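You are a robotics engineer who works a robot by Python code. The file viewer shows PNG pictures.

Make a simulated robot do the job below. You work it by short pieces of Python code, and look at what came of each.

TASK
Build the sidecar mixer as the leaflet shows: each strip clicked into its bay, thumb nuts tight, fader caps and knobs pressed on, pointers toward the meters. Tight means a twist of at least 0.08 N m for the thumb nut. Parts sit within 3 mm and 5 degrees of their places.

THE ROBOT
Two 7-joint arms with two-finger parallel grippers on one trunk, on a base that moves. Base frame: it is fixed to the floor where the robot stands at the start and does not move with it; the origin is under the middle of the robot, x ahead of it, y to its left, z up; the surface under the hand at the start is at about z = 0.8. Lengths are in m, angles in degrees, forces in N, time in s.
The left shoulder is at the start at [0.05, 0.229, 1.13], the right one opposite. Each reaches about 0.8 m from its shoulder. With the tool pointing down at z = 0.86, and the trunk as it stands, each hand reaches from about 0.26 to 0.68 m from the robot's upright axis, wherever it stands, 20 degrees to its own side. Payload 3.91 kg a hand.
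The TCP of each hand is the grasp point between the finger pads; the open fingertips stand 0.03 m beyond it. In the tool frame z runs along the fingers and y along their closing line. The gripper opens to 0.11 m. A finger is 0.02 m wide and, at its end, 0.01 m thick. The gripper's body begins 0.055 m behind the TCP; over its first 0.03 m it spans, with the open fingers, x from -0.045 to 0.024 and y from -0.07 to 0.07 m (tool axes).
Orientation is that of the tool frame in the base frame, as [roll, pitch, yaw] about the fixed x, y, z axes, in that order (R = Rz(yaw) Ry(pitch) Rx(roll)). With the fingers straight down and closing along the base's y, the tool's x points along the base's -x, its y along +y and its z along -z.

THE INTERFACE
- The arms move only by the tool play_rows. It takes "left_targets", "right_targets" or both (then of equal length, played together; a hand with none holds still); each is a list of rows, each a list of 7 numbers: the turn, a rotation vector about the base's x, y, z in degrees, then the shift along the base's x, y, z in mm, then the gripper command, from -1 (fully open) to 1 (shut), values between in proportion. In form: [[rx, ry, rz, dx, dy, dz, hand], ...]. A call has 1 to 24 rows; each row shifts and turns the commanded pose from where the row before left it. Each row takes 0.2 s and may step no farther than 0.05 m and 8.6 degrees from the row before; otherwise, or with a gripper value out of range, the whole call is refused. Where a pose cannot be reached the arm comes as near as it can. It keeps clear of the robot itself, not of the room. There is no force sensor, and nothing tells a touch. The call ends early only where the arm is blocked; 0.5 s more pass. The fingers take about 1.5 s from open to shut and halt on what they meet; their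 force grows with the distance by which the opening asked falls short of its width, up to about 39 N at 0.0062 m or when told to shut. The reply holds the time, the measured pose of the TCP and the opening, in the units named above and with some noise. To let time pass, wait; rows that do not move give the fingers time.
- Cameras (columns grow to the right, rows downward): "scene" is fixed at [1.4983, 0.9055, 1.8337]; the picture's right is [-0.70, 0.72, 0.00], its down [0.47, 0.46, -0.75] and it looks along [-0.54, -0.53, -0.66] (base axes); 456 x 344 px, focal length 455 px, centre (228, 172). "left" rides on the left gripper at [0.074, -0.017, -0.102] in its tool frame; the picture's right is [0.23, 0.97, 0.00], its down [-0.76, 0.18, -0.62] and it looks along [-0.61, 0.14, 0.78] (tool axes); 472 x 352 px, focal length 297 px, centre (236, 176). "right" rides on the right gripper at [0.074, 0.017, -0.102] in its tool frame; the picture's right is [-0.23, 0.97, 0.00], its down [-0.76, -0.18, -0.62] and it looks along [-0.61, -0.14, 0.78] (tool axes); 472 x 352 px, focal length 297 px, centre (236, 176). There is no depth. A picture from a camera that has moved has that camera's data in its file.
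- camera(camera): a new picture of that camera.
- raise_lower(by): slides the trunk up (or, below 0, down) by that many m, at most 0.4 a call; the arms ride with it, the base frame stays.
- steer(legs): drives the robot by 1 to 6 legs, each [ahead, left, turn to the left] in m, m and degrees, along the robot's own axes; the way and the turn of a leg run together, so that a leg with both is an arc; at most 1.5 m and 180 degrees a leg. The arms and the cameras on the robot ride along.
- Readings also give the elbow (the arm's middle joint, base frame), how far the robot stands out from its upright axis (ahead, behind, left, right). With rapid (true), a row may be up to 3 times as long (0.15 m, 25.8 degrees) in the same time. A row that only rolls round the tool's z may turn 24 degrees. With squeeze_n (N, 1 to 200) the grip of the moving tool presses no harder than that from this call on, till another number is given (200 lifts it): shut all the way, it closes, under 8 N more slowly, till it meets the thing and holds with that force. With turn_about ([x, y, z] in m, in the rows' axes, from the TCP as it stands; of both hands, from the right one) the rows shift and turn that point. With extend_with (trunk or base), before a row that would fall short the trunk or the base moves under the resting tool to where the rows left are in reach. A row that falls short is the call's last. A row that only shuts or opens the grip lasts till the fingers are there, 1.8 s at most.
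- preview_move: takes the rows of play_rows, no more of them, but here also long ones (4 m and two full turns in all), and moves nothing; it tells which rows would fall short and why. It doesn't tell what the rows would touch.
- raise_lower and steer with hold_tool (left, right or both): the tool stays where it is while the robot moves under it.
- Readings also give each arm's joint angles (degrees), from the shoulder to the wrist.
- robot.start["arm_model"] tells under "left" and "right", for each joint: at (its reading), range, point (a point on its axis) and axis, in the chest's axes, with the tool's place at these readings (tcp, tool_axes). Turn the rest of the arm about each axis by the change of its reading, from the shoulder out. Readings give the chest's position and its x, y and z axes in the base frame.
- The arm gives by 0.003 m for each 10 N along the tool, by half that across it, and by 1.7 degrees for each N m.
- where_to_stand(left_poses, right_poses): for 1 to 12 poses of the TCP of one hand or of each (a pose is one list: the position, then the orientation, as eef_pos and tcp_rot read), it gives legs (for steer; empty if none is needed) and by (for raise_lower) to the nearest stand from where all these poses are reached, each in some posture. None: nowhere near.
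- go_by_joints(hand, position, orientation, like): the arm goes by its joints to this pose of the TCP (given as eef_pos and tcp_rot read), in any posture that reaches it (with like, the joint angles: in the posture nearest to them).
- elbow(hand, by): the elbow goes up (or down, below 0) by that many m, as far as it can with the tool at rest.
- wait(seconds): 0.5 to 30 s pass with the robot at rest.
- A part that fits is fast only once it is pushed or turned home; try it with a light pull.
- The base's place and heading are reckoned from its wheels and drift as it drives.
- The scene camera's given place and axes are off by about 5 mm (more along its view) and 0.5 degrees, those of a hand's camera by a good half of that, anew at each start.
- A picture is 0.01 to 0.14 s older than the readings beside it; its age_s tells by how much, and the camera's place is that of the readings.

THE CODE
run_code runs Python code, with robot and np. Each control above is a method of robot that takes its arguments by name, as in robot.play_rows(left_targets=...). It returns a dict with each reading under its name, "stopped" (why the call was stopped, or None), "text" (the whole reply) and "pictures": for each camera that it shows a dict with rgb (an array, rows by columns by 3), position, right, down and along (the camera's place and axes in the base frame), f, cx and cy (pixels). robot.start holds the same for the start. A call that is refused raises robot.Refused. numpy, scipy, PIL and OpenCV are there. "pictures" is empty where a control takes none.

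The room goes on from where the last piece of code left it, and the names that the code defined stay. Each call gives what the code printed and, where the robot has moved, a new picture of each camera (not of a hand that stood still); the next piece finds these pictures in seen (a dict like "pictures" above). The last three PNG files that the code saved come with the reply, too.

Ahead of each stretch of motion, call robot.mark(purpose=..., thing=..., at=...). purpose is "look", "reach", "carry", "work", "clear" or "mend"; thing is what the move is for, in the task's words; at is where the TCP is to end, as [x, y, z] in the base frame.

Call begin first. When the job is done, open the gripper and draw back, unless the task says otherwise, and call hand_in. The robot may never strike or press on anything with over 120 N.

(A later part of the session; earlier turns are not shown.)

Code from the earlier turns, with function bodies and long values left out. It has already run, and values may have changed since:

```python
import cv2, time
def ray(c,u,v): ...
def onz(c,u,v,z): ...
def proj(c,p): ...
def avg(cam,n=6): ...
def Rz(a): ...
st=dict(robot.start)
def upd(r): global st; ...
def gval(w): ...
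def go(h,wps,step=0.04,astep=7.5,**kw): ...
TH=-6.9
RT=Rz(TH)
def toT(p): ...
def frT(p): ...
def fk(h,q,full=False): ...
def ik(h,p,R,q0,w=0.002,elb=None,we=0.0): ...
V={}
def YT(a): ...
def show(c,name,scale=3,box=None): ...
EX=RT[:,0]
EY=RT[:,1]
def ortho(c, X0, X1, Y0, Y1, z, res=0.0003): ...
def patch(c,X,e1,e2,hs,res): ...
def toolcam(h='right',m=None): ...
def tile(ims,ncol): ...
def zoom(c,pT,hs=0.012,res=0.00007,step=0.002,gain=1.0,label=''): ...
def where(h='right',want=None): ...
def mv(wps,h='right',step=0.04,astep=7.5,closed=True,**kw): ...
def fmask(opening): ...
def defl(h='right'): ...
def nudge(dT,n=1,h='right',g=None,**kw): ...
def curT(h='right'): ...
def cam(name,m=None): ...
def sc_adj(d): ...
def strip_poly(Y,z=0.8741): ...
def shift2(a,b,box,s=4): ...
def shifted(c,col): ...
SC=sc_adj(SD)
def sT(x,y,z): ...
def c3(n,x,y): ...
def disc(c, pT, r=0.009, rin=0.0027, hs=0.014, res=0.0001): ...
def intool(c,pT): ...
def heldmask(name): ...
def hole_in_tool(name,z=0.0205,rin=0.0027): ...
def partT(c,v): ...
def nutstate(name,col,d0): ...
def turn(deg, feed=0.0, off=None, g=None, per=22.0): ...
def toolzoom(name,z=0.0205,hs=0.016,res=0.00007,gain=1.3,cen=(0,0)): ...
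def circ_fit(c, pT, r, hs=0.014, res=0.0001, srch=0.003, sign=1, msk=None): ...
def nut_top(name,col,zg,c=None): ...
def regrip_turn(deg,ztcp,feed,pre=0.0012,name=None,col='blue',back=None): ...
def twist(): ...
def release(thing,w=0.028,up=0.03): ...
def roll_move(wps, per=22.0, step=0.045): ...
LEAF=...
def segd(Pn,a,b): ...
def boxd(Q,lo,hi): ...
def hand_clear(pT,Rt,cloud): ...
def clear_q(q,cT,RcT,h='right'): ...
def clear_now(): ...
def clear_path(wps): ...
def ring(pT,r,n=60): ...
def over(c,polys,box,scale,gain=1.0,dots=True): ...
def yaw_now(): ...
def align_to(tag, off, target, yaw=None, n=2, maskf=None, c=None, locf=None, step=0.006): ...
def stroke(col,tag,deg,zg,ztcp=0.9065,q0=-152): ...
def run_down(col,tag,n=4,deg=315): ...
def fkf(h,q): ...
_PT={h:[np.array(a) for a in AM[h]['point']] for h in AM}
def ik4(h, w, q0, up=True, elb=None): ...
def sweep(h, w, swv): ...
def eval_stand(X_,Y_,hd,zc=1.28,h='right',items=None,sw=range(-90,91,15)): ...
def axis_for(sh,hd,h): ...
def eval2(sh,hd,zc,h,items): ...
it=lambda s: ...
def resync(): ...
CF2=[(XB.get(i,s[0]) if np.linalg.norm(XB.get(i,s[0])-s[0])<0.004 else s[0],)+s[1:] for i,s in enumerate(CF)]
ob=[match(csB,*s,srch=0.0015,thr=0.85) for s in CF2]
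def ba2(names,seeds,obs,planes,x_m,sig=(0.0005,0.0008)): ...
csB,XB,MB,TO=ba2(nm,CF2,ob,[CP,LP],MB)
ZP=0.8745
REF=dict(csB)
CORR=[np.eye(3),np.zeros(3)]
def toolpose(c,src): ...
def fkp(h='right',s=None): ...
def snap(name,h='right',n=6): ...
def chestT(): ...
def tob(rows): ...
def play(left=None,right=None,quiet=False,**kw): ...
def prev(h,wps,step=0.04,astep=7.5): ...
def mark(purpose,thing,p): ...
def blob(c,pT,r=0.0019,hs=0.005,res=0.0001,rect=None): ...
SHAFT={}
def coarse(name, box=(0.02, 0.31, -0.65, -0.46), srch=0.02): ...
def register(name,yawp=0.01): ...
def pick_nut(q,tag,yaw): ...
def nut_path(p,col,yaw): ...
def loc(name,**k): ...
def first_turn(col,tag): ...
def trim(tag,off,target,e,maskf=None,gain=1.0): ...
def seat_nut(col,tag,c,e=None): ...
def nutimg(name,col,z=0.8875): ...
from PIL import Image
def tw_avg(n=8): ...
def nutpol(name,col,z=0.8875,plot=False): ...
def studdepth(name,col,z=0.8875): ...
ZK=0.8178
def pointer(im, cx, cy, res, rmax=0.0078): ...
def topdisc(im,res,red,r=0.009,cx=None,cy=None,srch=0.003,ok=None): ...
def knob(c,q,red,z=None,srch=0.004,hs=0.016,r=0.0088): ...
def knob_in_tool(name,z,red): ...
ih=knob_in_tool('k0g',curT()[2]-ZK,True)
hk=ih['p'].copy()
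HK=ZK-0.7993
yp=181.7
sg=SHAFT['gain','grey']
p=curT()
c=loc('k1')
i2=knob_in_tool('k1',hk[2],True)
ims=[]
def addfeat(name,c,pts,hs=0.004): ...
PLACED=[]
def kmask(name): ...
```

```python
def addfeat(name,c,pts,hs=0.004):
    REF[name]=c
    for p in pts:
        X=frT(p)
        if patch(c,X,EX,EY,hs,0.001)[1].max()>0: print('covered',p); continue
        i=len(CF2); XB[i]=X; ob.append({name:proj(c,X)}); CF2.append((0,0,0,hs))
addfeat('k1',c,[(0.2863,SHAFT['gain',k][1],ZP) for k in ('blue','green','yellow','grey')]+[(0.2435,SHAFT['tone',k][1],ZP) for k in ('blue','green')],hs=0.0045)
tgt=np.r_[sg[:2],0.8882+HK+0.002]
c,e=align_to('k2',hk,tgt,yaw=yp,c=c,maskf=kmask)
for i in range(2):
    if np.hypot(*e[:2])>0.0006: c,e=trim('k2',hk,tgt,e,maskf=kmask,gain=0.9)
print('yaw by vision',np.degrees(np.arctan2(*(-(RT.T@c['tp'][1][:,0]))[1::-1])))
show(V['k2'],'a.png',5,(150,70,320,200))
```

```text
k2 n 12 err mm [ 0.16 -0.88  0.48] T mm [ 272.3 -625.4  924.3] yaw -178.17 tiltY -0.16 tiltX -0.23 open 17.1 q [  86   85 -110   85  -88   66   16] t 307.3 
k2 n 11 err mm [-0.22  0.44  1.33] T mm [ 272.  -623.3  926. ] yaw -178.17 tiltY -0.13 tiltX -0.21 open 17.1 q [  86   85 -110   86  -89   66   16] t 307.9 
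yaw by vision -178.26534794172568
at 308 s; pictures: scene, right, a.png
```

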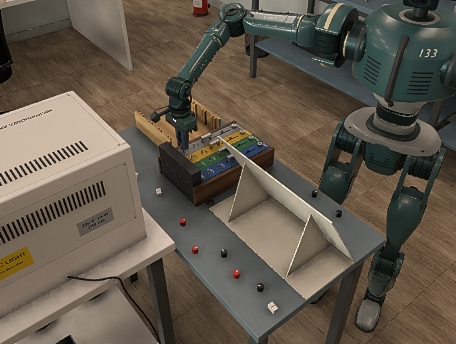

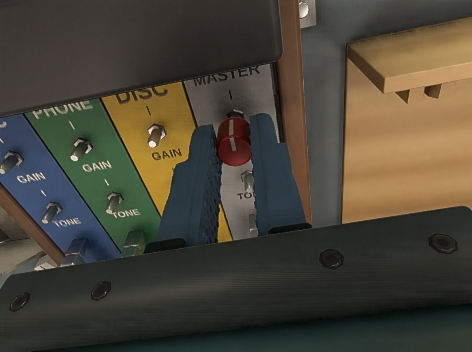

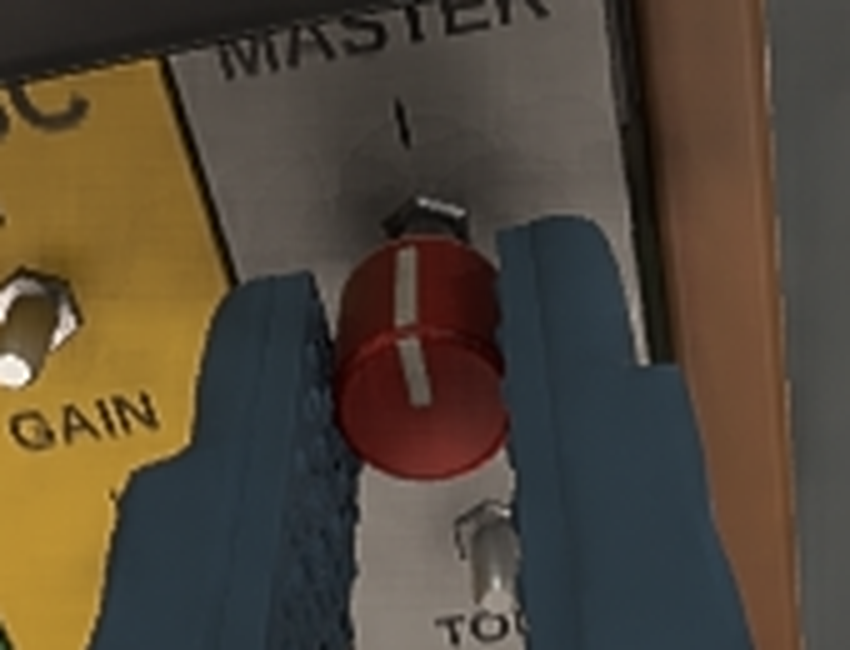

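```python
def kstate(tag,red,s,d0):
    snap(tag); V[tag]['mask']=kmask(tag); c=loc(tag,verbose=False); i2=knob_in_tool(tag,hk[2],red)
    # height of the knob's top, taking it to stand on the shaft's axis
    o_,d_=ray(c,*proj(toolcam(),i2['p'])); ax=frT(s); t=((ax-o_)[:2]@d_[:2])/(d_[:2]@d_[:2]); p=o_+t*d_
    yv=np.degrees(np.arctan2(*(-(RT.T@c['tp'][1][:,0]))[1::-1])); pt=partT(c,hk)
    print(tag,'n',c['n'],'hand: top z %.1f'%(pt[2]*1000),'off',np.round((pt-s)[:2]*1000,1),'| seen top z %.1f side %.1f'%(p[2]*1000,np.linalg.norm((p-ax)[:2])*1000),'in hand',np.round((i2['p']-hk)[:2]*1000,2),'phi %.1f %.1f'%((yv+i2['psi']+180)%360-180,(yv+i2['psi1']+180)%360-180),'defl',np.round((defl()-d0)*1000,1),st['stopped'] or '')
    return pt[2],p[2],(defl()-d0)[2]
mark('work','red knob',frT((sg[0],sg[1],0.911))); d0=defl()
nudge((-0.5*e[0],-0.5*e[1],-0.009),3); kstate('k3',True,sg,d0)
```

```text
k3 n 11 hand: top z 906.8 off [-1.5  0.6] | seen top z 909.3 side 0.1 in hand [-0.09  0.12] phi 1.1 -0.4 defl [-1.3 -0.2  4.6]
at 309 s; pictures: scene, right
```

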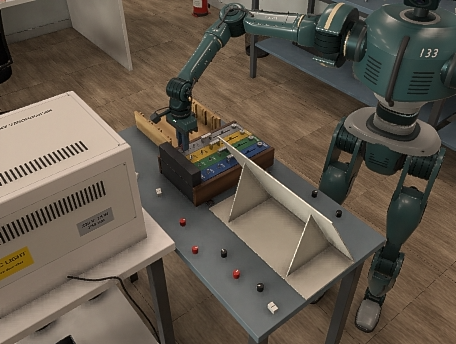

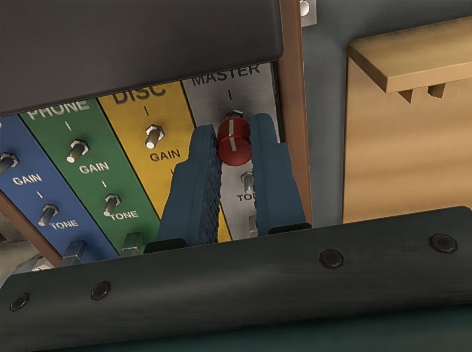

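```python
nudge((0.0013,-0.0005,0.003),2); kstate('k4',True,sg,d0)
```

```text
k4 n 10 hand: top z 902.3 off [0.4 0. ] | seen top z 901.8 side 0.1 in hand [-0.04  0.05] phi 0.5 -0.4 defl [-0.5 -0.4 -1.8]
at 310 s; pictures: scene, right
```

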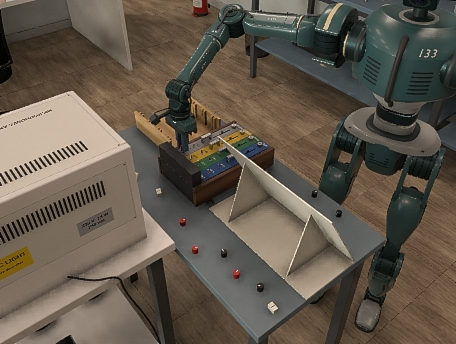

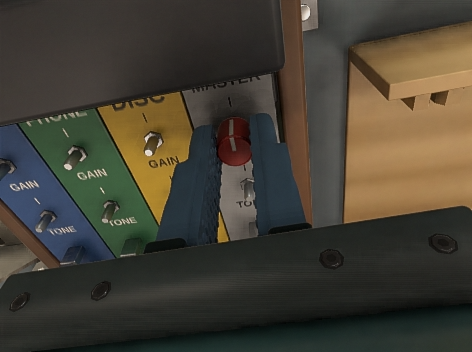

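```python
nudge((0.0002,0,-0.008),3); a=kstate('k5',True,sg,d0)
if a[2]<0.005:
    nudge((0.0002,0,-0.004),2); a=kstate('k6',True,sg,d0)
```

```text
k5 n 9 hand: top z 895.0 off [0.3 0.2] | seen top z 894.7 side 0.1 in hand [-0.09  0.07] phi 0.8 -0.2 defl [-0.7  0.2 -1.2] 
k6 n 9 hand: top z 895.0 off [0.3 0.1] | seen top z 894.7 side 0.0 in hand [-0.09  0.1 ] phi 1.2 -0.4 defl [-1.8  0.1  2.4]
at 311 s; pictures: scene, right
```

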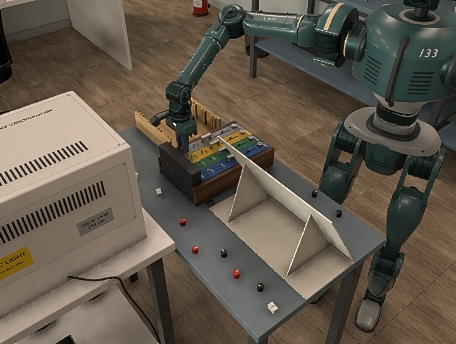

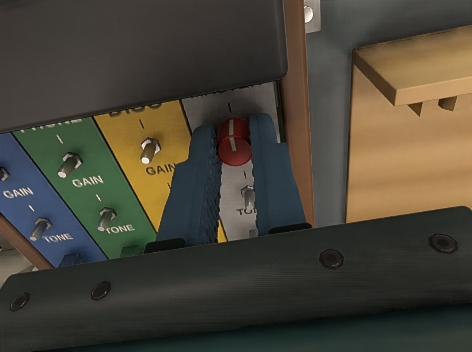

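```python
nudge((-0.0008,0,-0.004),2); a=kstate('k7',True,sg,d0)
nudge((0,0,a[2]+0.0018+0.0022),3); a=kstate('k8',True,sg,d0)
```

```text
k7 n 9 hand: top z 895.0 off [0.3 0.1] | seen top z 894.6 side 0.1 in hand [-0.09  0.07] phi 0.5 0.1 defl [-0.7  0.4  7.1] 
k8 n 9 hand: top z 895.2 off [0.3 0.1] | seen top z 894.9 side 0.0 in hand [-0.09  0.08] phi 0.8 -0.3 defl [-1.1  0.1 -3.9]
at 313 s; pictures: scene
```

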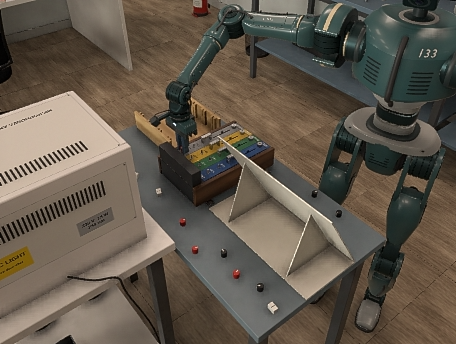

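```python
nudge((0,0,0.0013),1); a=kstate('k9',True,sg,d0)
```

```text
k9 n 10 hand: top z 898.5 off [ 0.4 -0.1] | seen top z 897.9 side 0.1 in hand [-0.06  0.06] phi 0.6 -0.3 defl [-0.4 -0.  -1.2]
at 313 s; pictures: scene, right
```

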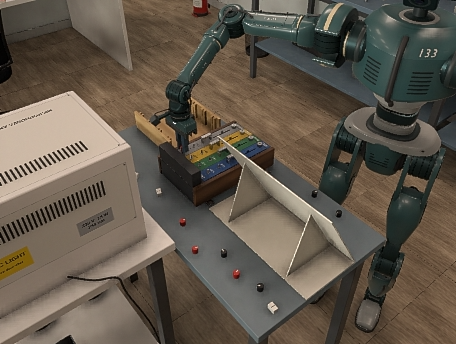

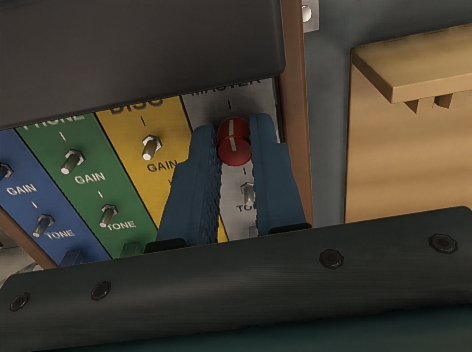

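```python
mark('mend','red knob',frT((sg[0],sg[1],0.910)))
nudge((0,0,-0.0105),3); a=kstate('k10',True,sg,d0)
if a[0]<0.8955:
    PLACED.append(('gain','grey'))
    mark('clear','red knob',frT((sg[0],sg[1],0.96)))
    nudge((0,0,a[2]+0.0003),1); go('right',[dict(g=gval(0.03),n=1)],quiet=True); where()
    snap('k11'); V['k11']['mask']=kmask('k11'); c=loc('k11'); o=knob(c,sg,True,z=0.895,r=0.0076); print(np.round((o['p']-sg)*1000,1),o['r'],o['inl'],o['phi'],o['phi1'])
    show(V['k11'],'a.png',5,(150,70,320,200))
```

```text
k10 n 9 hand: top z 894.7 off [0.5 0.1] | seen top z 894.2 side 0.1 in hand [-0.1   0.12] phi 1.2 -0.3 defl [-0.1 -0.4  4.5] 
T mm [ 274.4 -623.5  909.5] yaw -178.14 tiltY 0.21 tiltX 0.09 open 30.0 q [  83   84 -110   83  -87   64   15] t 315.3 
k11 9 T [ 274.4 -625.8  908.9] d [ 0.1 -2.3 -0.6] [-0.02 -0.01 -0.02] res px 0.04
[ 0.5 -0.   6.8] 0.007676079624603955 0.8103448275862069 0.48528364149865943 0.19963537120542224
at 315 s; pictures: scene, right, a.png
```

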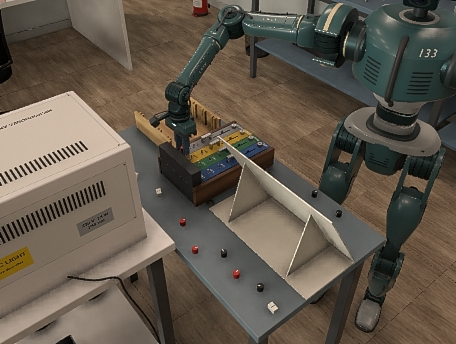

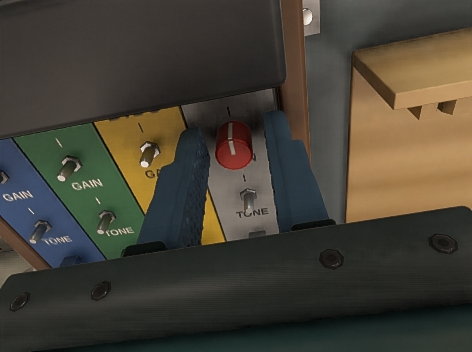

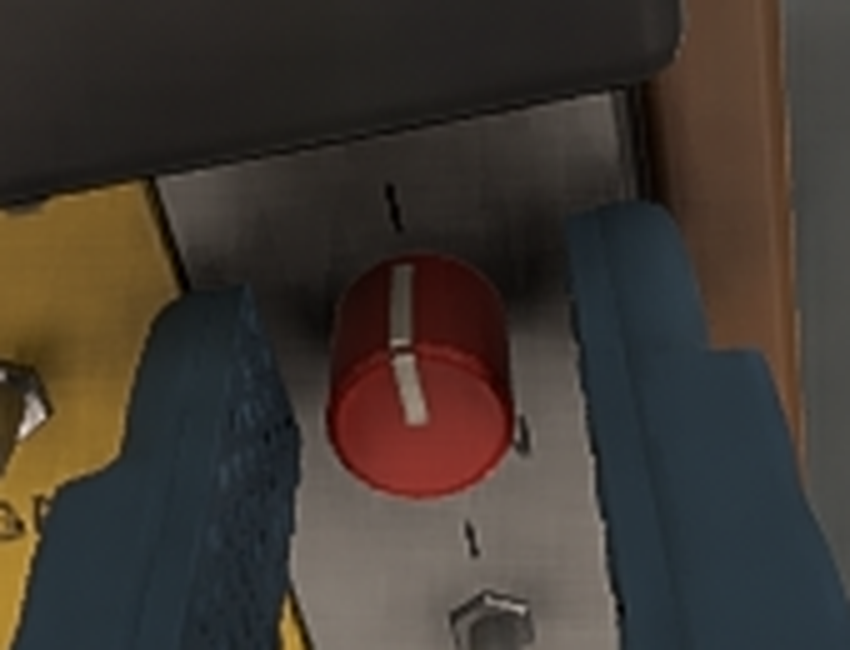

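```python
addfeat('k11',c,[(0.2435,SHAFT['tone','grey'][1],ZP)],hs=0.004)
cT,RcT=chestT(); print(cT,np.degrees(np.arctan2(RcT[1,0],RcT[0,0])), st['robot x, y, heading'])
print(LEAF.shape,LEAF.min(0),LEAF.max(0)); g_=LEAF[np.abs(LEAF[:,1]+0.333)<0.003]; print('gusset max X by z',[(round(z,2),round(g_[np.abs(g_[:,2]-z)<0.01][:,0].max(),3)) for z in np.arange(0.81,1.06,0.04)])
def stand(hd,dz=0.0,ax=None):
    cT,RcT=chestT(); h0=np.degrees(np.arctan2(RcT[1,0],RcT[0,0])); a=toT(CORR[0]@np.r_[st['robot x, y, heading'][:2],0]+CORR[1])
    R_=Rz(hd-h0); a1=a if ax is None else np.r_[ax,0]
    return a1+R_@(cT-a)+[0,0,dz],R_@RcT
def simpath(pts,cT,RcT,q0,verbose=True,n=4):
    q=np.array(q0,float); p0=None
    for p,y in pts:
        p=np.array(p,float); mn={}; em=0
        for t in (np.linspace(0,1,n+1)[1:] if p0 is not None else [1]):
            pp=p if p0 is None else p0+(p-p0)*t; yy=y if p0 is None else y0+(y-y0)*t
            q,e=ik('right',RcT.T@(pp-cT),RcT.T@RT.T@YT(yy),q); o,el=clear_q(q,cT,RcT); em=max(em,e)
            for k,v in o.items(): mn[k]=min(mn.get(k,999),v)
        if verbose: print(np.round(p,3),y,np.round(q).astype(int),'e%.2f'%em,' '.join('%s %d'%(k[:4],v) for k,v in mn.items() if v<70),'elb',np.round(el,2))
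        p0,y0=p,y
    return q
cT,RcT=chestT(); q=simpath([((0.273,-0.625,0.91),182),((0.273,-0.62,0.97),182),((0.29,-0.6,1.13),200)],cT,RcT,st['right_joint angles'])
for hd,dz in ((53,0),(53,0.04),(60,0.04)):
    c1,R1=stand(hd,dz); p,R_=fk('right',q)[:2]; pT=R1@p+c1; print('--- heading',hd,dz,'shoulder',np.round(R1@_PT['right'][1]+c1,3),'hand',np.round(pT,3))
    simpath([(pT,200+hd-18),((0.44,-0.40,1.0),265),((0.423,-0.4155,0.87),270),((0.423,-0.4155,0.833),270),((0.423,-0.42,0.975),260),((0.36,-0.52,0.98),180),((0.273,-0.49,0.95),100),((0.273,-0.487,0.91),100)],c1,R1,q)
    simpath([(pT,200+hd-18),((0.456,-0.307,1.0),250),((0.456,-0.307,0.833),250)],c1,R1,q)
    simpath([(pT,200+hd-18),((0.427,-0.167,1.1),200),((0.427,-0.167,0.833),200)],c1,R1,q)
lp=robot.camera(camera='left')['pictures']['left']; show(lp,'a.png',2); print('left tcp',toT(np.array(st['left_eef_pos'])))
```

```text
covered (0.2435, np.float64(-0.625), 0.8745)
[-0.2534 -0.2087  1.2441] 18.323124011647362 [0.2602, 0.4428, 11.1]
(2480, 3) [ 0.133 -0.418  0.803] [ 0.32  -0.002  1.065]
gusset max X by z [(np.float64(0.81), np.float64(0.32)), (np.float64(0.85), np.float64(0.307)), (np.float64(0.89), np.float64(0.295)), (np.float64(0.93), np.float64(0.282)), (np.float64(0.97), np.float64(0.27)), (np.float64(1.01), np.float64(0.26)), (np.float64(1.05), np.float64(0.284))]
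[ 0.273 -0.625  0.91 ] 182 [  83   84 -110   83  -88   64   15] e0.00 brid 32 elb [ 0.01 -0.69  1.23]
[ 0.273 -0.62   0.97 ] 182 [  90   88 -105   88  -90   75   17] e0.00 brid 32 elb [-0.01 -0.69  1.24]
[ 0.29 -0.6   1.13] 200 [104  84 -92  87 -89 102   1] e0.00 brid 58 elb [ 0.01 -0.69  1.26]
--- heading 53 0 shoulder [-0.041 -0.305  1.244] hand [ 0.415 -0.22   1.13 ]
[ 0.415 -0.22   1.13 ] 235 [104  84 -92  87 -89 102   1] e0.00  elb [ 0.23 -0.45  1.26]
[ 0.44 -0.4   1.  ] 265 [  97  103 -105   80  -90   82  -55] e0.00  elb [ 0.17 -0.53  1.23]
[ 0.423 -0.416  0.87 ] 270 [  90   97 -128   74  -78   54  -63] e0.00 fore 47 brid 21 elb [ 0.19 -0.51  1.23]
[ 0.423 -0.416  0.833] 270 [  86   90 -135   69  -67   45  -68] e0.00 fore 34 brid 21 elb [ 0.21 -0.48  1.23]
[ 0.423 -0.42   0.975] 260 [  91  107 -105   83  -89   76  -51] e0.00 body 69 fore 47 brid 22 elb [ 0.16 -0.54  1.24]
[ 0.36 -0.52  0.98] 180 [  89  124 -103   90  -90   76   18] e0.00 body 48 brid 21 elb [ 0.08 -0.59  1.24]
[ 0.273 -0.49   0.95 ] 100 [  90  136 -110  111  -97   72  109] e0.00 body 46 moto 24 wris 30 fing 62 fore 69 brid 0 elb [ 0.02 -0.61  1.24]
[ 0.273 -0.487  0.91 ] 100 [  93  134 -118  108 -101   66  110] e0.00 body 46 moto 24 wris 27 fing 62 fore 43 brid 4 elb [ 0.03 -0.61  1.23]
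[ 0.415 -0.22   1.13 ] 235 [104  84 -92  87 -89 102   1] e0.00  elb [ 0.23 -0.45  1.26]
[ 0.456 -0.307  1.   ] 250 [  93   91 -103   78  -88   80  -30] e0.00  elb [ 0.22 -0.48  1.24]
[ 0.456 -0.307  0.833] 250 [  71   76 -114   62  -71   51  -38] e0.00 fore 43 elb [ 0.25 -0.42  1.21]
[ 0.415 -0.22   1.13 ] 235 [104  84 -92  87 -89 102   1] e0.00  elb [ 0.23 -0.45  1.26]
[ 0.427 -0.167  1.1  ] 200 [100  76 -95  81 -88  96  38] e0.00  elb [ 0.25 -0.41  1.26]
[ 0.427 -0.167  0.833] 200 [  70   64 -105   65  -84   57   33] e0.00 fore 31 elb [ 0.26 -0.36  1.19]
--- heading 53 0.04 shoulder [-0.041 -0.305  1.284] hand [ 0.415 -0.22   1.17 ]
[ 0.415 -0.22   1.17 ] 235 [104  84 -92  87 -89 102   1] e0.00  elb [ 0.23 -0.45  1.3 ]
[ 0.44 -0.4   1.  ] 265 [  94  101 -111   78  -87   74  -56] e0.00  elb [ 0.18 -0.52  1.27]
[ 0.423 -0.416  0.87 ] 270 [  82   89 -132   68  -66   44  -68] e0.00 fore 58 brid 21 elb [ 0.22 -0.48  1.27]
[ 0.423 -0.416  0.833] 270 [  73   82 -134   62  -52   37  -75] e0.00 fore 42 brid 21 elb [ 0.23 -0.45  1.25]
[ 0.423 -0.42   0.975] 260 [  84  104 -109   80  -84   66  -52] e0.00 body 69 fore 58 brid 22 elb [ 0.17 -0.53  1.28]
[ 0.36 -0.52  0.98] 180 [  81  120 -108   87  -83   64   18] e0.00 body 48 brid 21 elb [ 0.1  -0.58  1.3 ]
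[ 0.273 -0.49   0.95 ] 100 [  77  129 -115  108  -93   54  111] e0.00 body 46 moto 24 wris 30 fing 62 fore 69 brid 0 elb [ 0.06 -0.6   1.32]
[ 0.273 -0.487  0.91 ] 100 [  79  124 -123  104  -95   48  113] e0.00 body 46 moto 24 wris 27 fing 62 fore 43 brid 4 elb [ 0.08 -0.59  1.3 ]
[ 0.415 -0.22   1.17 ] 235 [104  84 -92  87 -89 102   1] e0.00  elb [ 0.23 -0.45  1.3 ]
[ 0.456 -0.307  1.   ] 250 [  89   89 -107   76  -85   73  -31] e0.00  elb [ 0.22 -0.47  1.28]
[ 0.456 -0.307  0.833] 250 [  63   71 -113   54  -64   46  -42] e0.00 fore 51 elb [ 0.25 -0.4   1.22]
[ 0.415 -0.22   1.17 ] 235 [104  84 -92  87 -89 102   1] e0.00  elb [ 0.23 -0.45  1.3 ]
[ 0.427 -0.167  1.1  ] 200 [ 96  76 -97  82 -88  90  38] e0.00  elb [ 0.25 -0.41  1.29]
[ 0.427 -0.167  0.833] 200 [  64   60 -104   58  -81   52   30] e0.00 fore 37 elb [ 0.26 -0.34  1.2 ]
--- heading 60 0.04 shoulder [-0.031 -0.279  1.284] hand [ 0.412 -0.138  1.17 ]
[ 0.412 -0.138  1.17 ] 242 [104  84 -92  87 -89 102   1] e0.00  elb [ 0.26 -0.39  1.3 ]
[ 0.44 -0.4   1.  ] 265 [  99  113 -111   79  -91   77  -58] e0.00  elb [ 0.17 -0.51  1.26]
[ 0.423 -0.416  0.87 ] 270 [ 107  106 -147   69  -79   51  -68] e0.00 fore 49 brid 21 elb [ 0.2  -0.49  1.25]
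[ 0.423 -0.416  0.833] 270 [  78   89 -147   63  -40   34  -84] e0.00 fore 47 brid 21 elb [ 0.24 -0.42  1.26]
[ 0.423 -0.42   0.975] 260 [  73  112 -105   81  -77   60  -56] e0.00 body 69 fore 60 brid 22 elb [ 0.17 -0.51  1.31]
[ 0.36 -0.52  0.98] 180 [  66  126 -110   86  -69   53   10] e0.00 body 48 brid 21 elb [ 0.12 -0.54  1.35]
[ 0.273 -0.49   0.95 ] 100 [  45  127 -113  106  -66   28   98] e0.00 body 46 moto 24 wris 30 fing 62 fore 69 brid 0 elb [ 0.13 -0.52  1.4 ]
[ 0.273 -0.487  0.91 ] 100 [  46  120 -119  103  -67   22  100] e0.00 body 46 moto 24 wris 27 fing 62 fore 43 brid 4 elb [ 0.15 -0.51  1.38]
[ 0.412 -0.138  1.17 ] 242 [104  84 -92  87 -89 102   1] e0.00  elb [ 0.26 -0.39  1.3 ]
[ 0.456 -0.307  1.   ] 250 [  94  101 -110   79  -87   73  -32] e0.00  elb [ 0.22 -0.47  1.27]
[ 0.456 -0.307  0.833] 250 [  68   79 -127   58  -53   40  -47] e0.00 fore 63 elb [ 0.26 -0.37  1.24]
[ 0.412 -0.138  1.17 ] 242 [104  84 -92  87 -89 102   1] e0.00  elb [ 0.26 -0.39  1.3 ]
[ 0.427 -0.167  1.1  ] 200 [ 98  89 -98  87 -90  91  38] e0.00  elb [ 0.25 -0.41  1.29]
[ 0.427 -0.167  0.833] 200 [  66   70 -112   64  -76   47   30] e0.00 fore 48 elb [ 0.27 -0.32  1.23]
left tcp [0.2185 0.358  1.241 ]
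at 315 s; pictures: a.png
```

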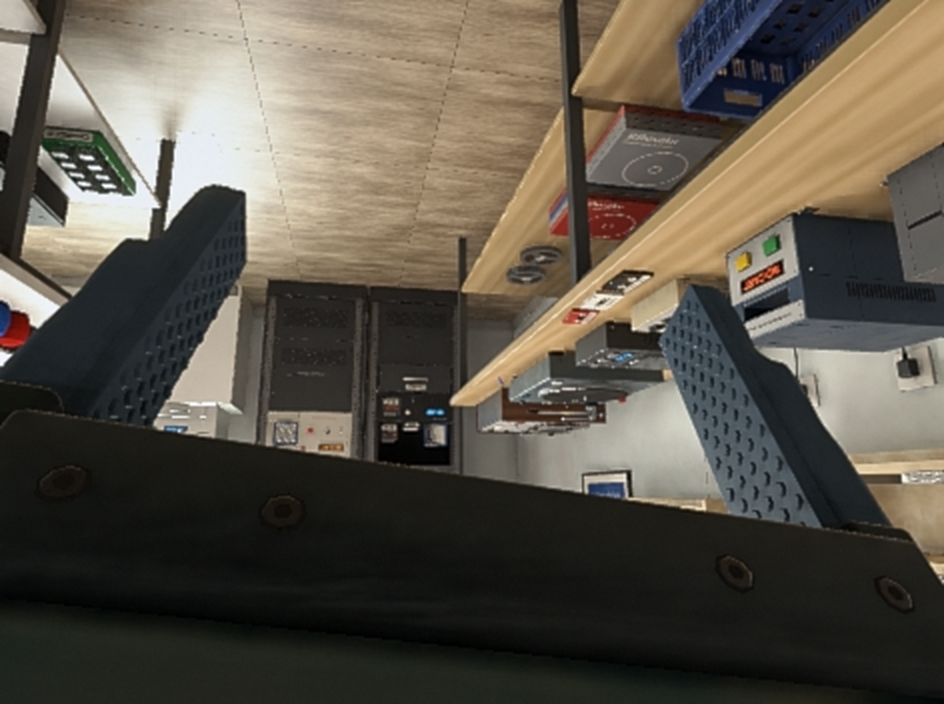

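```python
print(lp['position'],lp['along'],lp['right'],lp['down'])
for nm,(u,v),z in [('far leg foot',(463,240),0),('bench far corner',(452,404),0.88),('bench edge mid',(578,283),0.88),('bench edge near',(860,0),0.88),('device near low corner',(812,212),0.88),('device far low corner',(727,258),0.88),('rack foot L',(268,283),0),('rack foot R',(458,290),0),('shelf leg foot',(168,140),0),('box',(888,175),0.88)]:
    print(nm,np.round(toT(onz(lp,u/2,v/2,z)),2))
print(st['left_joint angles'],toT(np.array(st['left_elbow'])),[k for k in st.keys()])
print(st['text'])
```

```text
[0.676  0.9419 1.2747] [ 0.9713  0.0725 -0.2263] [-0.074   0.9972  0.002 ] [0.2259 0.0148 0.9741]
far leg foot [2.95 0.85 0.  ]
bench far corner [2.84 0.78 0.88]
bench edge mid [1.14 0.75 0.88]
bench edge near [0.44 0.73 0.88]
device near low corner [0.79 0.98 0.88]
device far low corner [0.97 0.96 0.88]
rack foot L [ 3.83 -0.24  0.  ]
rack foot R [3.74 0.96 0.  ]
shelf leg foot [ 2.26 -0.39  0.  ]
box [0.68 0.99 0.88]
[-45.7, 130.4, 44.1, 73.3, 114.1, -51.5, -6.3] [-0.1916  0.2869  1.3837] ['stopped', 'text', 'time', 'left_eef_pos', 'left_tcp_rot', 'left_opening', 'left_joint angles', 'left_elbow', 'right_eef_pos', 'right_tcp_rot', 'right_opening', 'right_joint angles', 'right_elbow', "right joints allow a turn about the tool's z of", 'trunk travel left (down, up)', 'robot x, y, heading', 'stands out', 'chest position', 'chest axes', 'pictures']
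time: 315.3
left_eef_pos: [0.7983, 0.9516, 1.241]
left_tcp_rot: [169.7, 37.2, 167.6]
left_opening: 0.1101
left_joint angles: [-45.7, 130.4, 44.1, 73.3, 114.1, -51.5, -6.3]
left_elbow: [0.3827, 0.9302, 1.3837]
right_eef_pos: [0.7342, -0.0344, 0.9099]
right_tcp_rot: [-179.9, 0.2, -5.3]
right_opening: 0.03
right_joint angles: [83.4, 83.7, -109.8, 83.2, -87.3, 63.9, 15.4]
right_elbow: [0.462, -0.0633, 1.2302]
right joints allow a turn about the tool's z of: [150.0, -180.0]
trunk travel left (down, up): [-0.464, 0.039]
robot x, y, heading: [0.2602, 0.4428, 11.1]
stands out: [0.67, 0.295, 0.526, 0.62]
chest position: [0.2624, 0.443, 1.2441]
chest axes: [[0.981, 0.1939, 0.0001], [-0.1939, 0.981, -0.0001], [-0.0001, 0.0, 1.0]]
at 315 s; pictures: none, as the robot has not moved
```

```python
mark('reach','red knob',frT((0.427,-0.167,0.833)))
p=curT(); mv([dict(p=frT(p+[0,0,0.04]),R=YT(182),g=gval(0.034),step=0.025),dict(p=frT((0.295,-0.6,1.01)),R=YT(190))])
q=np.array(st['right_joint angles']); cT,RcT=chestT()
for hd in (25,32,40,48,55):
    c1,R1=stand(hd); print(hd,clear_q(q,c1,R1))
c1,R1=stand(32)
if min(min(clear_q(q,*stand(hd))[0].values()) for hd in range(20,57,3))>35:
    r=upd(robot.steer(legs=[[0,0,36.7]])); resync(); print(r['stopped'],r['robot x, y, heading']); where(); clear_now()
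    snap('s1'); show(V['s1'],'a.png',3)
```

```text
T mm [ 293.8 -602.1 1009.6] yaw -170.09 tiltY -0.43 tiltX -0.09 open 33.9 q [  92   85 -100   87  -90   81   11] t 316.6 err [-1.2 -2.1 -0.4] 
25 ({'body': 61, 'motor': 100, 'cam': 137, 'wrist': 91, 'fing': 85, 'fore': 148, 'upper': 315, 'bridge': 51}, array([ 0.0614, -0.6533,  1.2419]))
32 ({'body': 35, 'motor': 49, 'cam': 119, 'wrist': 61, 'fing': 57, 'fore': 124, 'upper': 263, 'bridge': 51}, array([ 0.1131, -0.6113,  1.2419]))
40 ({'body': 58, 'motor': 59, 'cam': 141, 'wrist': 78, 'fing': 80, 'fore': 117, 'upper': 206, 'bridge': 91}, array([ 0.1655, -0.5561,  1.2419]))
48 ({'body': 68, 'motor': 76, 'cam': 154, 'wrist': 93, 'fing': 93, 'fore': 121, 'upper': 158, 'bridge': 171}, array([ 0.2097, -0.4941,  1.2419]))
55 ({'body': 68, 'motor': 81, 'cam': 155, 'wrist': 96, 'fing': 94, 'fore': 125, 'upper': 134, 'bridge': 249}, array([ 0.241 , -0.4353,  1.2419]))
at 317 s; pictures: scene, right
```

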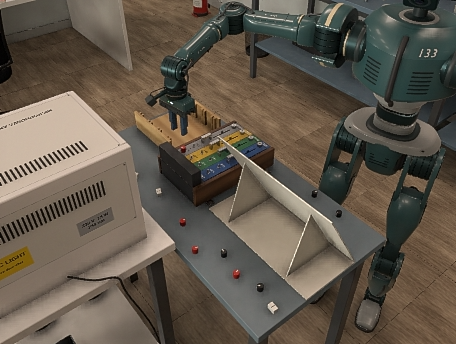

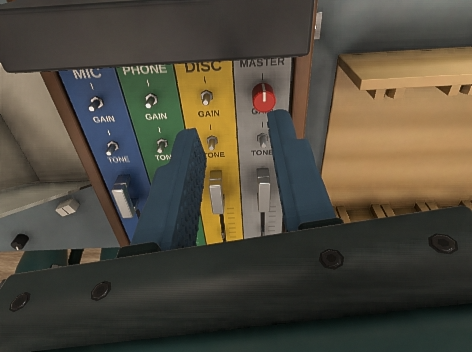

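```python
snap('s0'); V['s0']['mask']=kmask('s0'); c=loc('s0')
addfeat('s0',c,[(0.2435,SHAFT['tone',k][1],ZP) for k in ('yellow','grey')],hs=0.004)
addfeat('s0',c,[(0.296,-0.574,ZP),(0.296,-0.586,ZP),(0.296,-0.616,ZP),(0.296,-0.633,ZP),(0.296,-0.54,ZP)],hs=0.005)
m=min(min(clear_q(q,*stand(hd))[0].values()) for hd in range(20,57,1)); print(m)
if m>28:
    r=upd(robot.steer(legs=[[0,0,36.7]])); resync(); print(r['stopped'],r['robot x, y, heading']); where(); clear_now()
    snap('s1'); show(V['s1'],'a.png',3)
```

```text
s0 18 T [ 294.2 -603.8 1009.5] d [ 0.4 -1.7 -0.1] [-0.04  0.01 -0.1 ] res px 0.06
covered (0.2435, np.float64(-0.5790000000000001), 0.8745)
covered (0.2435, np.float64(-0.625), 0.8745)
31
stopped in leg 1: the robot was blocked (the scanner: something stands in the base's way); the commanded pose is now the measured one [0.2619, 0.4343, 28.9]
T mm [ 387.5 -416.8 1009. ] yaw -152.43 tiltY -0.38 tiltX -0.00 open 33.9 q [  92   85 -100   87  -90   81   11] t 322.2 stopped in leg 1: the robot was blocked (the scanner: something stands in the base's way); the commanded pose is now the measured one
clear mm {'body': 48, 'motor': 47, 'cam': 130, 'wrist': 66, 'fing': 70, 'fore': 118, 'upper': 234, 'bridge': 63} elbow [ 0.141 -0.585  1.242]
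at 322 s; pictures: scene, right, left, a.png
```

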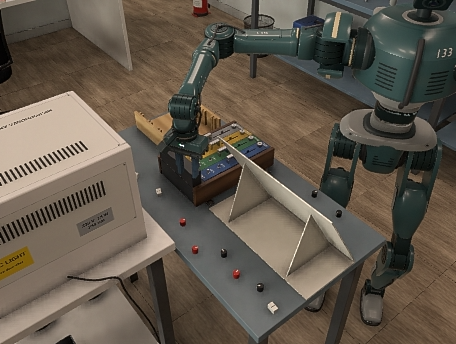

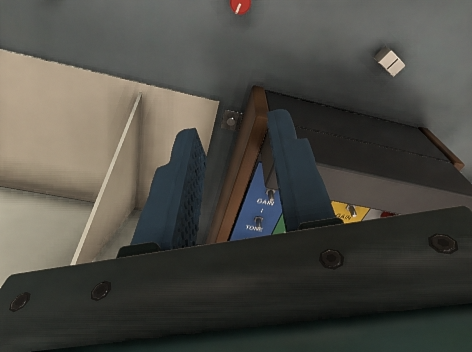

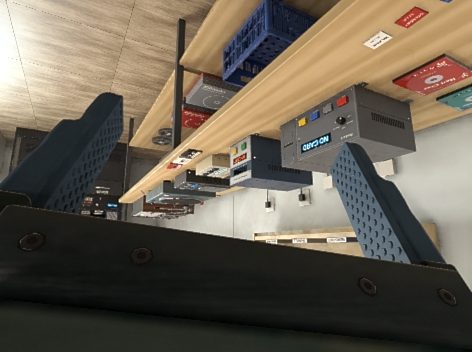

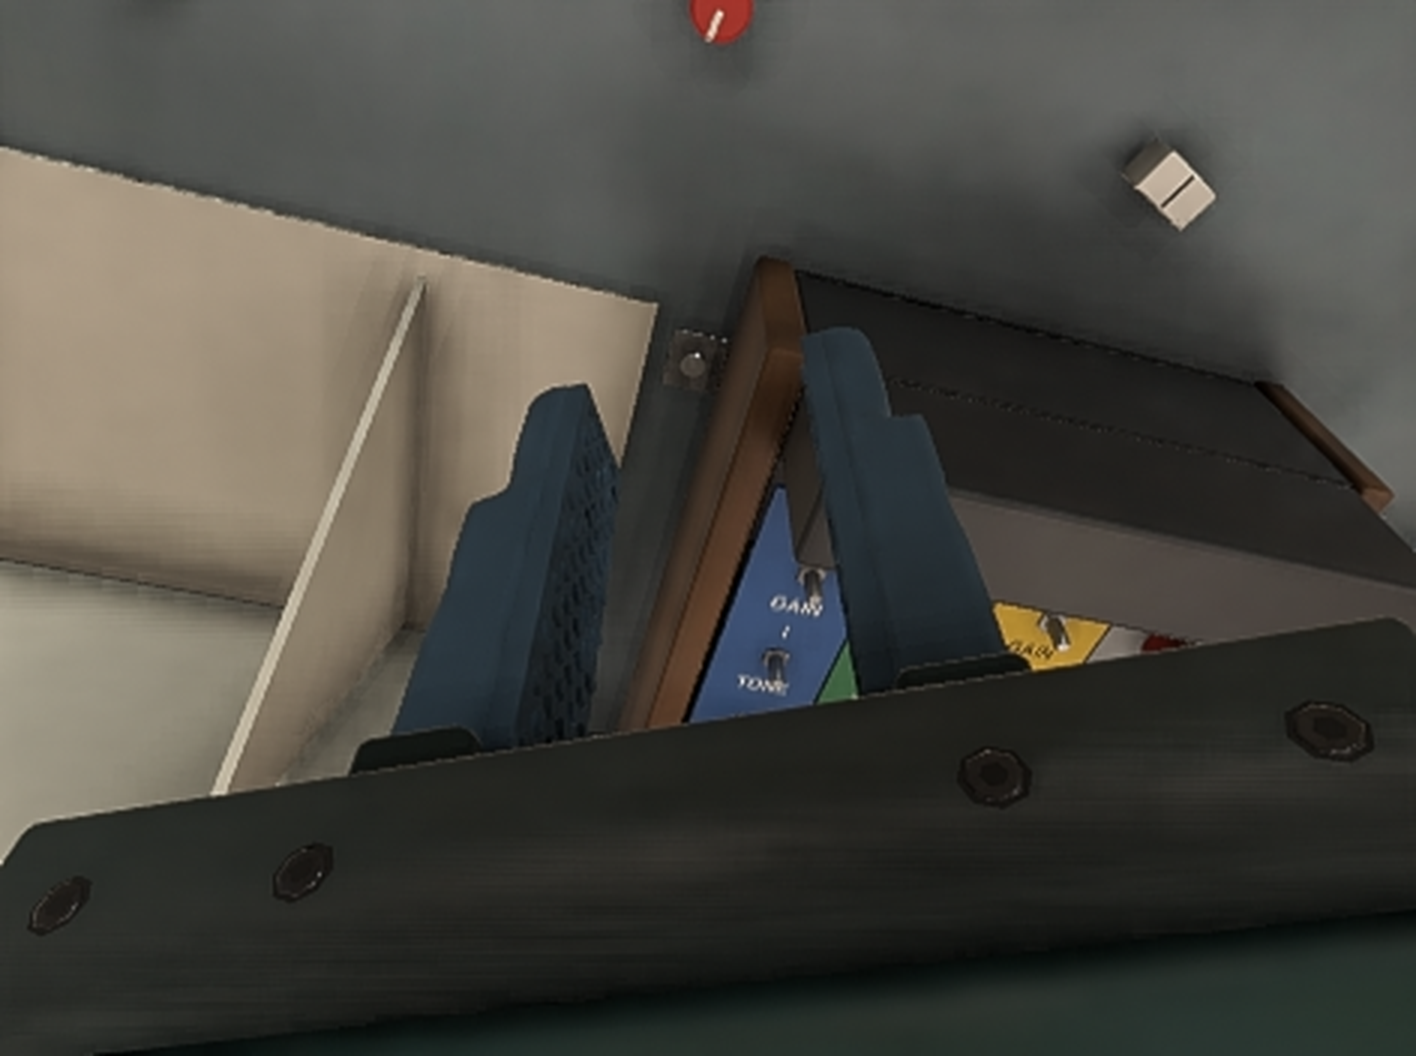

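```python
print(st['text'])
sc=avg('scene'); sc=dict(SC,rgb=sc['rgb']) if isinstance(sc,dict) else dict(SC,rgb=sc)
show(sc,'a.png',6,(270,130,440,344))
ax=toT(CORR[0]@np.r_[st['robot x, y, heading'][:2],0]+CORR[1]); print('axis',ax)
im=ortho(sc,-0.6,0.3,-0.6,0.3,0.03,0.001); 
im=np.clip(im*1.5,0,255).astype(np.uint8).copy()
f=lambda X,Y:(int((0.3-Y)*1000),int((0.3-X)*1000))
cv2.circle(im,f(*ax[:2]),4,(255,0,0),-1)
for r_ in (0.1,0.2,0.3): cv2.circle(im,f(*ax[:2]),int(r_*1000),(255,255,0),1)
cv2.line(im,f(*ax[:2]),f(ax[0]+0.3*np.cos(np.radians(36)),ax[1]+0.3*np.sin(np.radians(36))),(255,0,0),1)
cv2.line(im,f(0,0),f(0,-0.6),(0,255,255),1); cv2.line(im,f(0,0),f(0.3,0),(0,255,255),1)
Image.fromarray(im).save('cmp2.png')
```

```text
time: 322.2
left_eef_pos: [0.619, 1.09, 1.2405]
left_tcp_rot: [169.7, 37.1, -174.7]
left_opening: 0.1101
left_joint angles: [-45.7, 130.4, 44.1, 73.3, 114.1, -51.5, -6.3]
left_elbow: [0.2251, 0.944, 1.383]
right_eef_pos: [0.8715, 0.156, 1.0089]
right_tcp_rot: [179.8, -0.3, 20.3]
right_opening: 0.0339
right_joint angles: [91.5, 84.9, -99.8, 87.3, -89.7, 81.4, 10.8]
right_elbow: [0.6062, 0.0189, 1.2418]
trunk travel left (down, up): [-0.464, 0.039]
robot x, y, heading: [0.2619, 0.4343, 28.9]
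stands out: [0.67, 0.295, 0.526, 0.604]
chest position: [0.2625, 0.4429, 1.2441]
chest axes: [[0.8753, 0.4836, 0.0], [-0.4836, 0.8753, 0.0], [0.0, 0.0, 1.0]]
stopped in leg 1: the robot was blocked (the scanner: something stands in the base's way); the commanded pose is now the measured one
axis [-0.2528 -0.2174  0.    ]
at 322 s; pictures: a.png, cmp2.png
```

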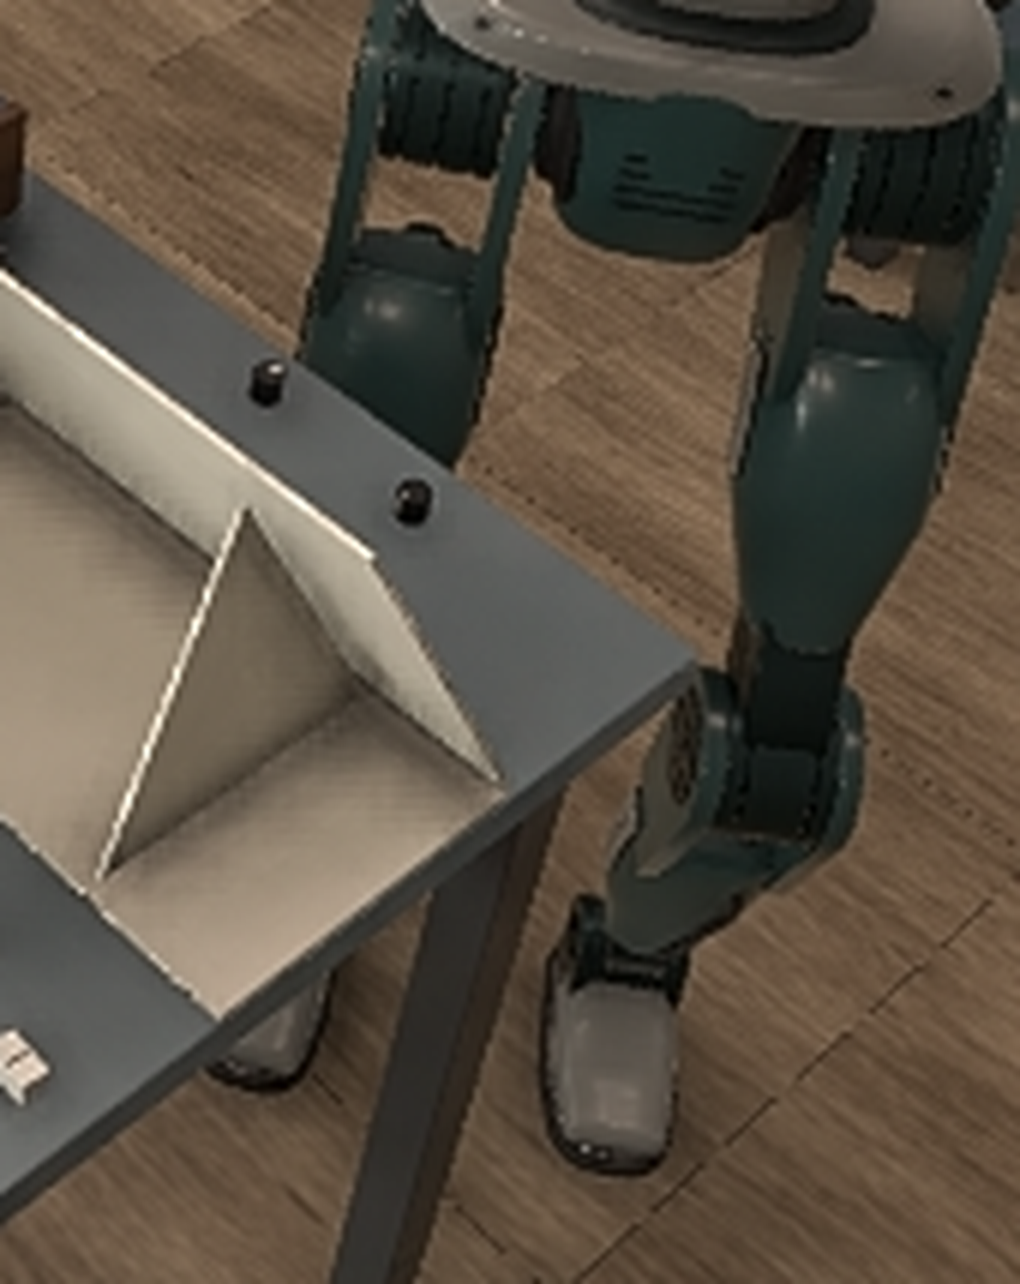

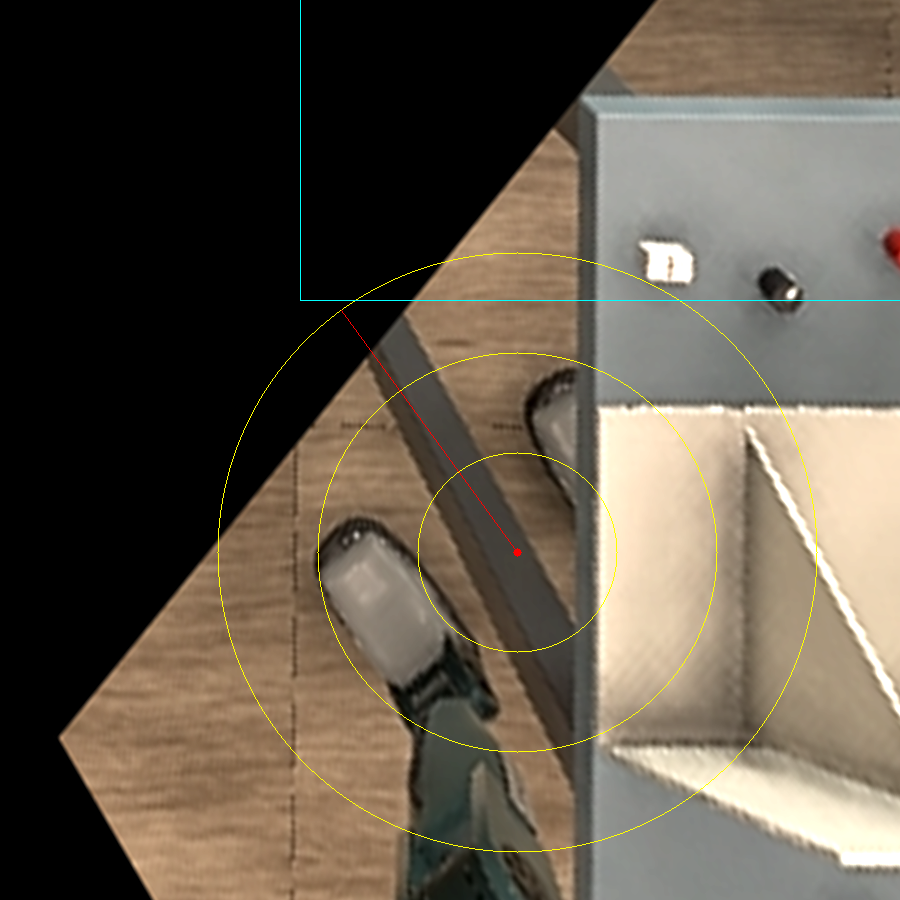

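```python
last=None
for n,v in V.items():
    s=v.get('st')
    if not s or 'robot x, y, heading' not in s: continue
    b=s['robot x, y, heading']
    if last is None or np.abs(np.array(b)-last).max()>0.15 or np.abs(np.array(b[:2])-last[:2]).max()>0.004 or s['stopped']:
        print(n,s['time'],b,'T',np.round(toT(np.r_[b[:2],0])[:2],3),round(b[2]-TH,1),s['stands out'],s['chest position'],s['stopped']); last=np.array(b)
print({k:(v if k not in('pictures','arm_model') else '...') for k,v in robot.start.items()})
```

```text
a0 4.1 [0.1886, 0.0386, 38.8] T [-0.277 -0.622] 45.7 [0.669, 0.295, 0.526, 0.409] [0.1886, 0.0386, 1.1302] None
r0 0.0 [-0.0009, 0.0011, -0.1] T [-0.461 -0.682] 6.8 [0.482, 0.295, 0.515, 0.409] [0.0001, 0.0002, 1.1293] None
a5 10.1 [0.1889, 0.0388, 38.8] T [-0.277 -0.621] 45.7 [0.669, 0.295, 0.525, 0.538] [0.1891, 0.0383, 1.1297] None
q0 191.3 [0.2601, 0.4426, 11.1] T [-0.255 -0.212] 18.0 [0.67, 0.295, 0.525, 0.529] [0.2636, 0.4408, 1.2394] None
s1 322.2 [0.2619, 0.4343, 28.9] T [-0.252 -0.22 ] 35.8 [0.67, 0.295, 0.526, 0.604] [0.2625, 0.4429, 1.2441] stopped in leg 1: the robot was blocked (the scanner: something stands in the base's way); the commanded pose is now the measured one
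{'stopped': None, 'text': 'time: 0.0\nleft_eef_pos: [0.4367, 0.3236, 1.1632]\nleft_tcp_rot: [180.0, 0.0, 180.0]\nleft_opening: 0.1101\nleft_joint angles: [-25.2, 134.6, 37.3, 91.0, 129.5, -92.3, 26.0]\nleft_elbow: [0.161, 0.4407, 1.3267]\nright_eef_pos: [0.408, -0.0848, 1.1727]\nright_tcp_rot: [179.9, 0.0, -180.0]\nright_opening: 0.1101\nright_joint angles: [108.5, 24.7, -70.6, 92.8, -70.0, 115.2, -104.4]\nright_elbow: [0.3216, -0.3391, 1.2295]\ntrunk travel left (down, up): [-0.35, 0.153]\nrobot x, y, heading: [-0.0009, 0.0011, -0.1]\nstands out: [0.482, 0.295, 0.515, 0.409]\nchest position: [0.0001, 0.0002, 1.1293]\nchest axes: [[1.0, 0.0, 0.0], [0.0, 1.0, 0.0], [0.0, 0.0, 1.0]]', 'time': 0.0, 'left_eef_pos': [0.4367, 0.3236, 1.1632], 'left_tcp_rot': [180.0, 0.0, 180.0], 'left_opening': 0.1101, 'left_joint angles': [-25.2, 134.6, 37.3, 91.0, 129.5, -92.3, 26.0], 'left_elbow': [0.161, 0.4407, 1.3267], 'right_eef_pos': [0.408, -0.0848, 1.1727], 'right_tcp_rot': [179.9, 0.0, -180.0], 'right_opening': 0.1101, 'right_joint angles': [108.5, 24.7, -70.6, 92.8, -70.0, 115.2, -104.4], 'right_elbow': [0.3216, -0.3391, 1.2295], 'trunk travel left (down, up)': [-0.35, 0.153], 'robot x, y, heading': [-0.0009, 0.0011, -0.1], 'stands out': [0.482, 0.295, 0.515, 0.409], 'chest position': [0.0001, 0.0002, 1.1293], 'chest axes': [[1.0, 0.0, 0.0], [0.0, 1.0, 0.0], [0.0, 0.0, 1.0]], 'pictures': '...', 'arm_model': '...'}
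at 322 s; pictures: none, as the robot has not moved
```

```python
V['s1']['mask']=fmask(st['right_opening'])
c=loc('s1',srch=0.006,prior=0.01,yawp=0.005,thr=0.7)
o=knob(cam('s1'),(0.4235,-0.4155),True,r=0.0076); print(o['p'],o['inl'],o['phi1'])
o=knob(c,(0.4235,-0.4155),True,r=0.0076); print(o['p'],o['inl'],o['phi1'])
Image.fromarray(tile([zoom(cam('s1'),SHAFT['gain','blue'],hs=0.03,res=0.0002,step=0.005),zoom(c,SHAFT['gain','blue'],hs=0.03,res=0.0002,step=0.005),zoom(c,SHAFT['gain','yellow'],hs=0.03,res=0.0002,step=0.005),o['im']],4)).save('cmp2.png')
cT,RcT=chestT(); print('shoulder',RcT@_PT['right'][1]+cT)
q=simpath([(curT(),207.6),((0.425,-0.405,0.96),250),((0.423,-0.4155,0.87),270),((0.423,-0.4155,0.833),270),((0.425,-0.42,0.975),255),((0.36,-0.52,0.985),180),((0.28,-0.50,0.975),115),((0.273,-0.487,0.935),100),((0.273,-0.487,0.91),100)],cT,RcT,st['right_joint angles'])
```

```text
s1 5 T [ 387.7 -420.1 1009.1] d [ 0.2 -3.2  0. ] [-0.    0.   -0.09] res px 0.04
[ 0.4237 -0.4131  0.8178] 0.6428571428571429 170.95408602879192
[ 0.4238 -0.4163  0.8178] 0.6716417910447762 170.981198890615
shoulder [-0.078  -0.3645  1.2441]
[ 0.388 -0.417  1.009] 207.6 [  92   85 -100   87  -89   82   11] e0.00 body 49 moto 47 wris 67 brid 63 elb [ 0.14 -0.58  1.24]
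[ 0.425 -0.405  0.96 ] 250 [  85   76 -102   73  -86   74  -37] e0.00 body 51 moto 57 brid 63 elb [ 0.17 -0.55  1.23]
[ 0.423 -0.416  0.87 ] 270 [  74   70 -105   65  -82   61  -61] e0.00 fore 42 brid 21 elb [ 0.18 -0.53  1.21]
[ 0.423 -0.416  0.833] 270 [  69   66 -105   59  -79   56  -63] e0.00 fore 23 brid 21 elb [ 0.19 -0.51  1.19]
[ 0.425 -0.42   0.975] 255 [  86   78 -100   74  -87   76  -43] e0.00 fore 41 brid 24 elb [ 0.17 -0.56  1.23]
[ 0.36  -0.52   0.985] 180 [  87   98 -100   87  -89   77   25] e0.00 body 49 brid 25 elb [ 0.09 -0.63  1.24]
[ 0.28  -0.5    0.975] 115 [  85  108 -102  108  -94   74  101] e0.00 body 47 moto 30 wris 41 fing 66 brid 17 elb [ 0.03 -0.65  1.25]
[ 0.273 -0.487  0.935] 100 [  84  105 -108  108  -96   67  120] e0.00 body 44 moto 22 wris 27 fing 61 fore 57 brid 1 elb [ 0.05 -0.65  1.25]
[ 0.273 -0.487  0.91 ] 100 [  82  103 -111  106  -97   62  121] e0.00 body 45 moto 23 wris 27 fing 61 fore 43 brid 4 elb [ 0.06 -0.64  1.24]
at 322 s; pictures: cmp2.png
```

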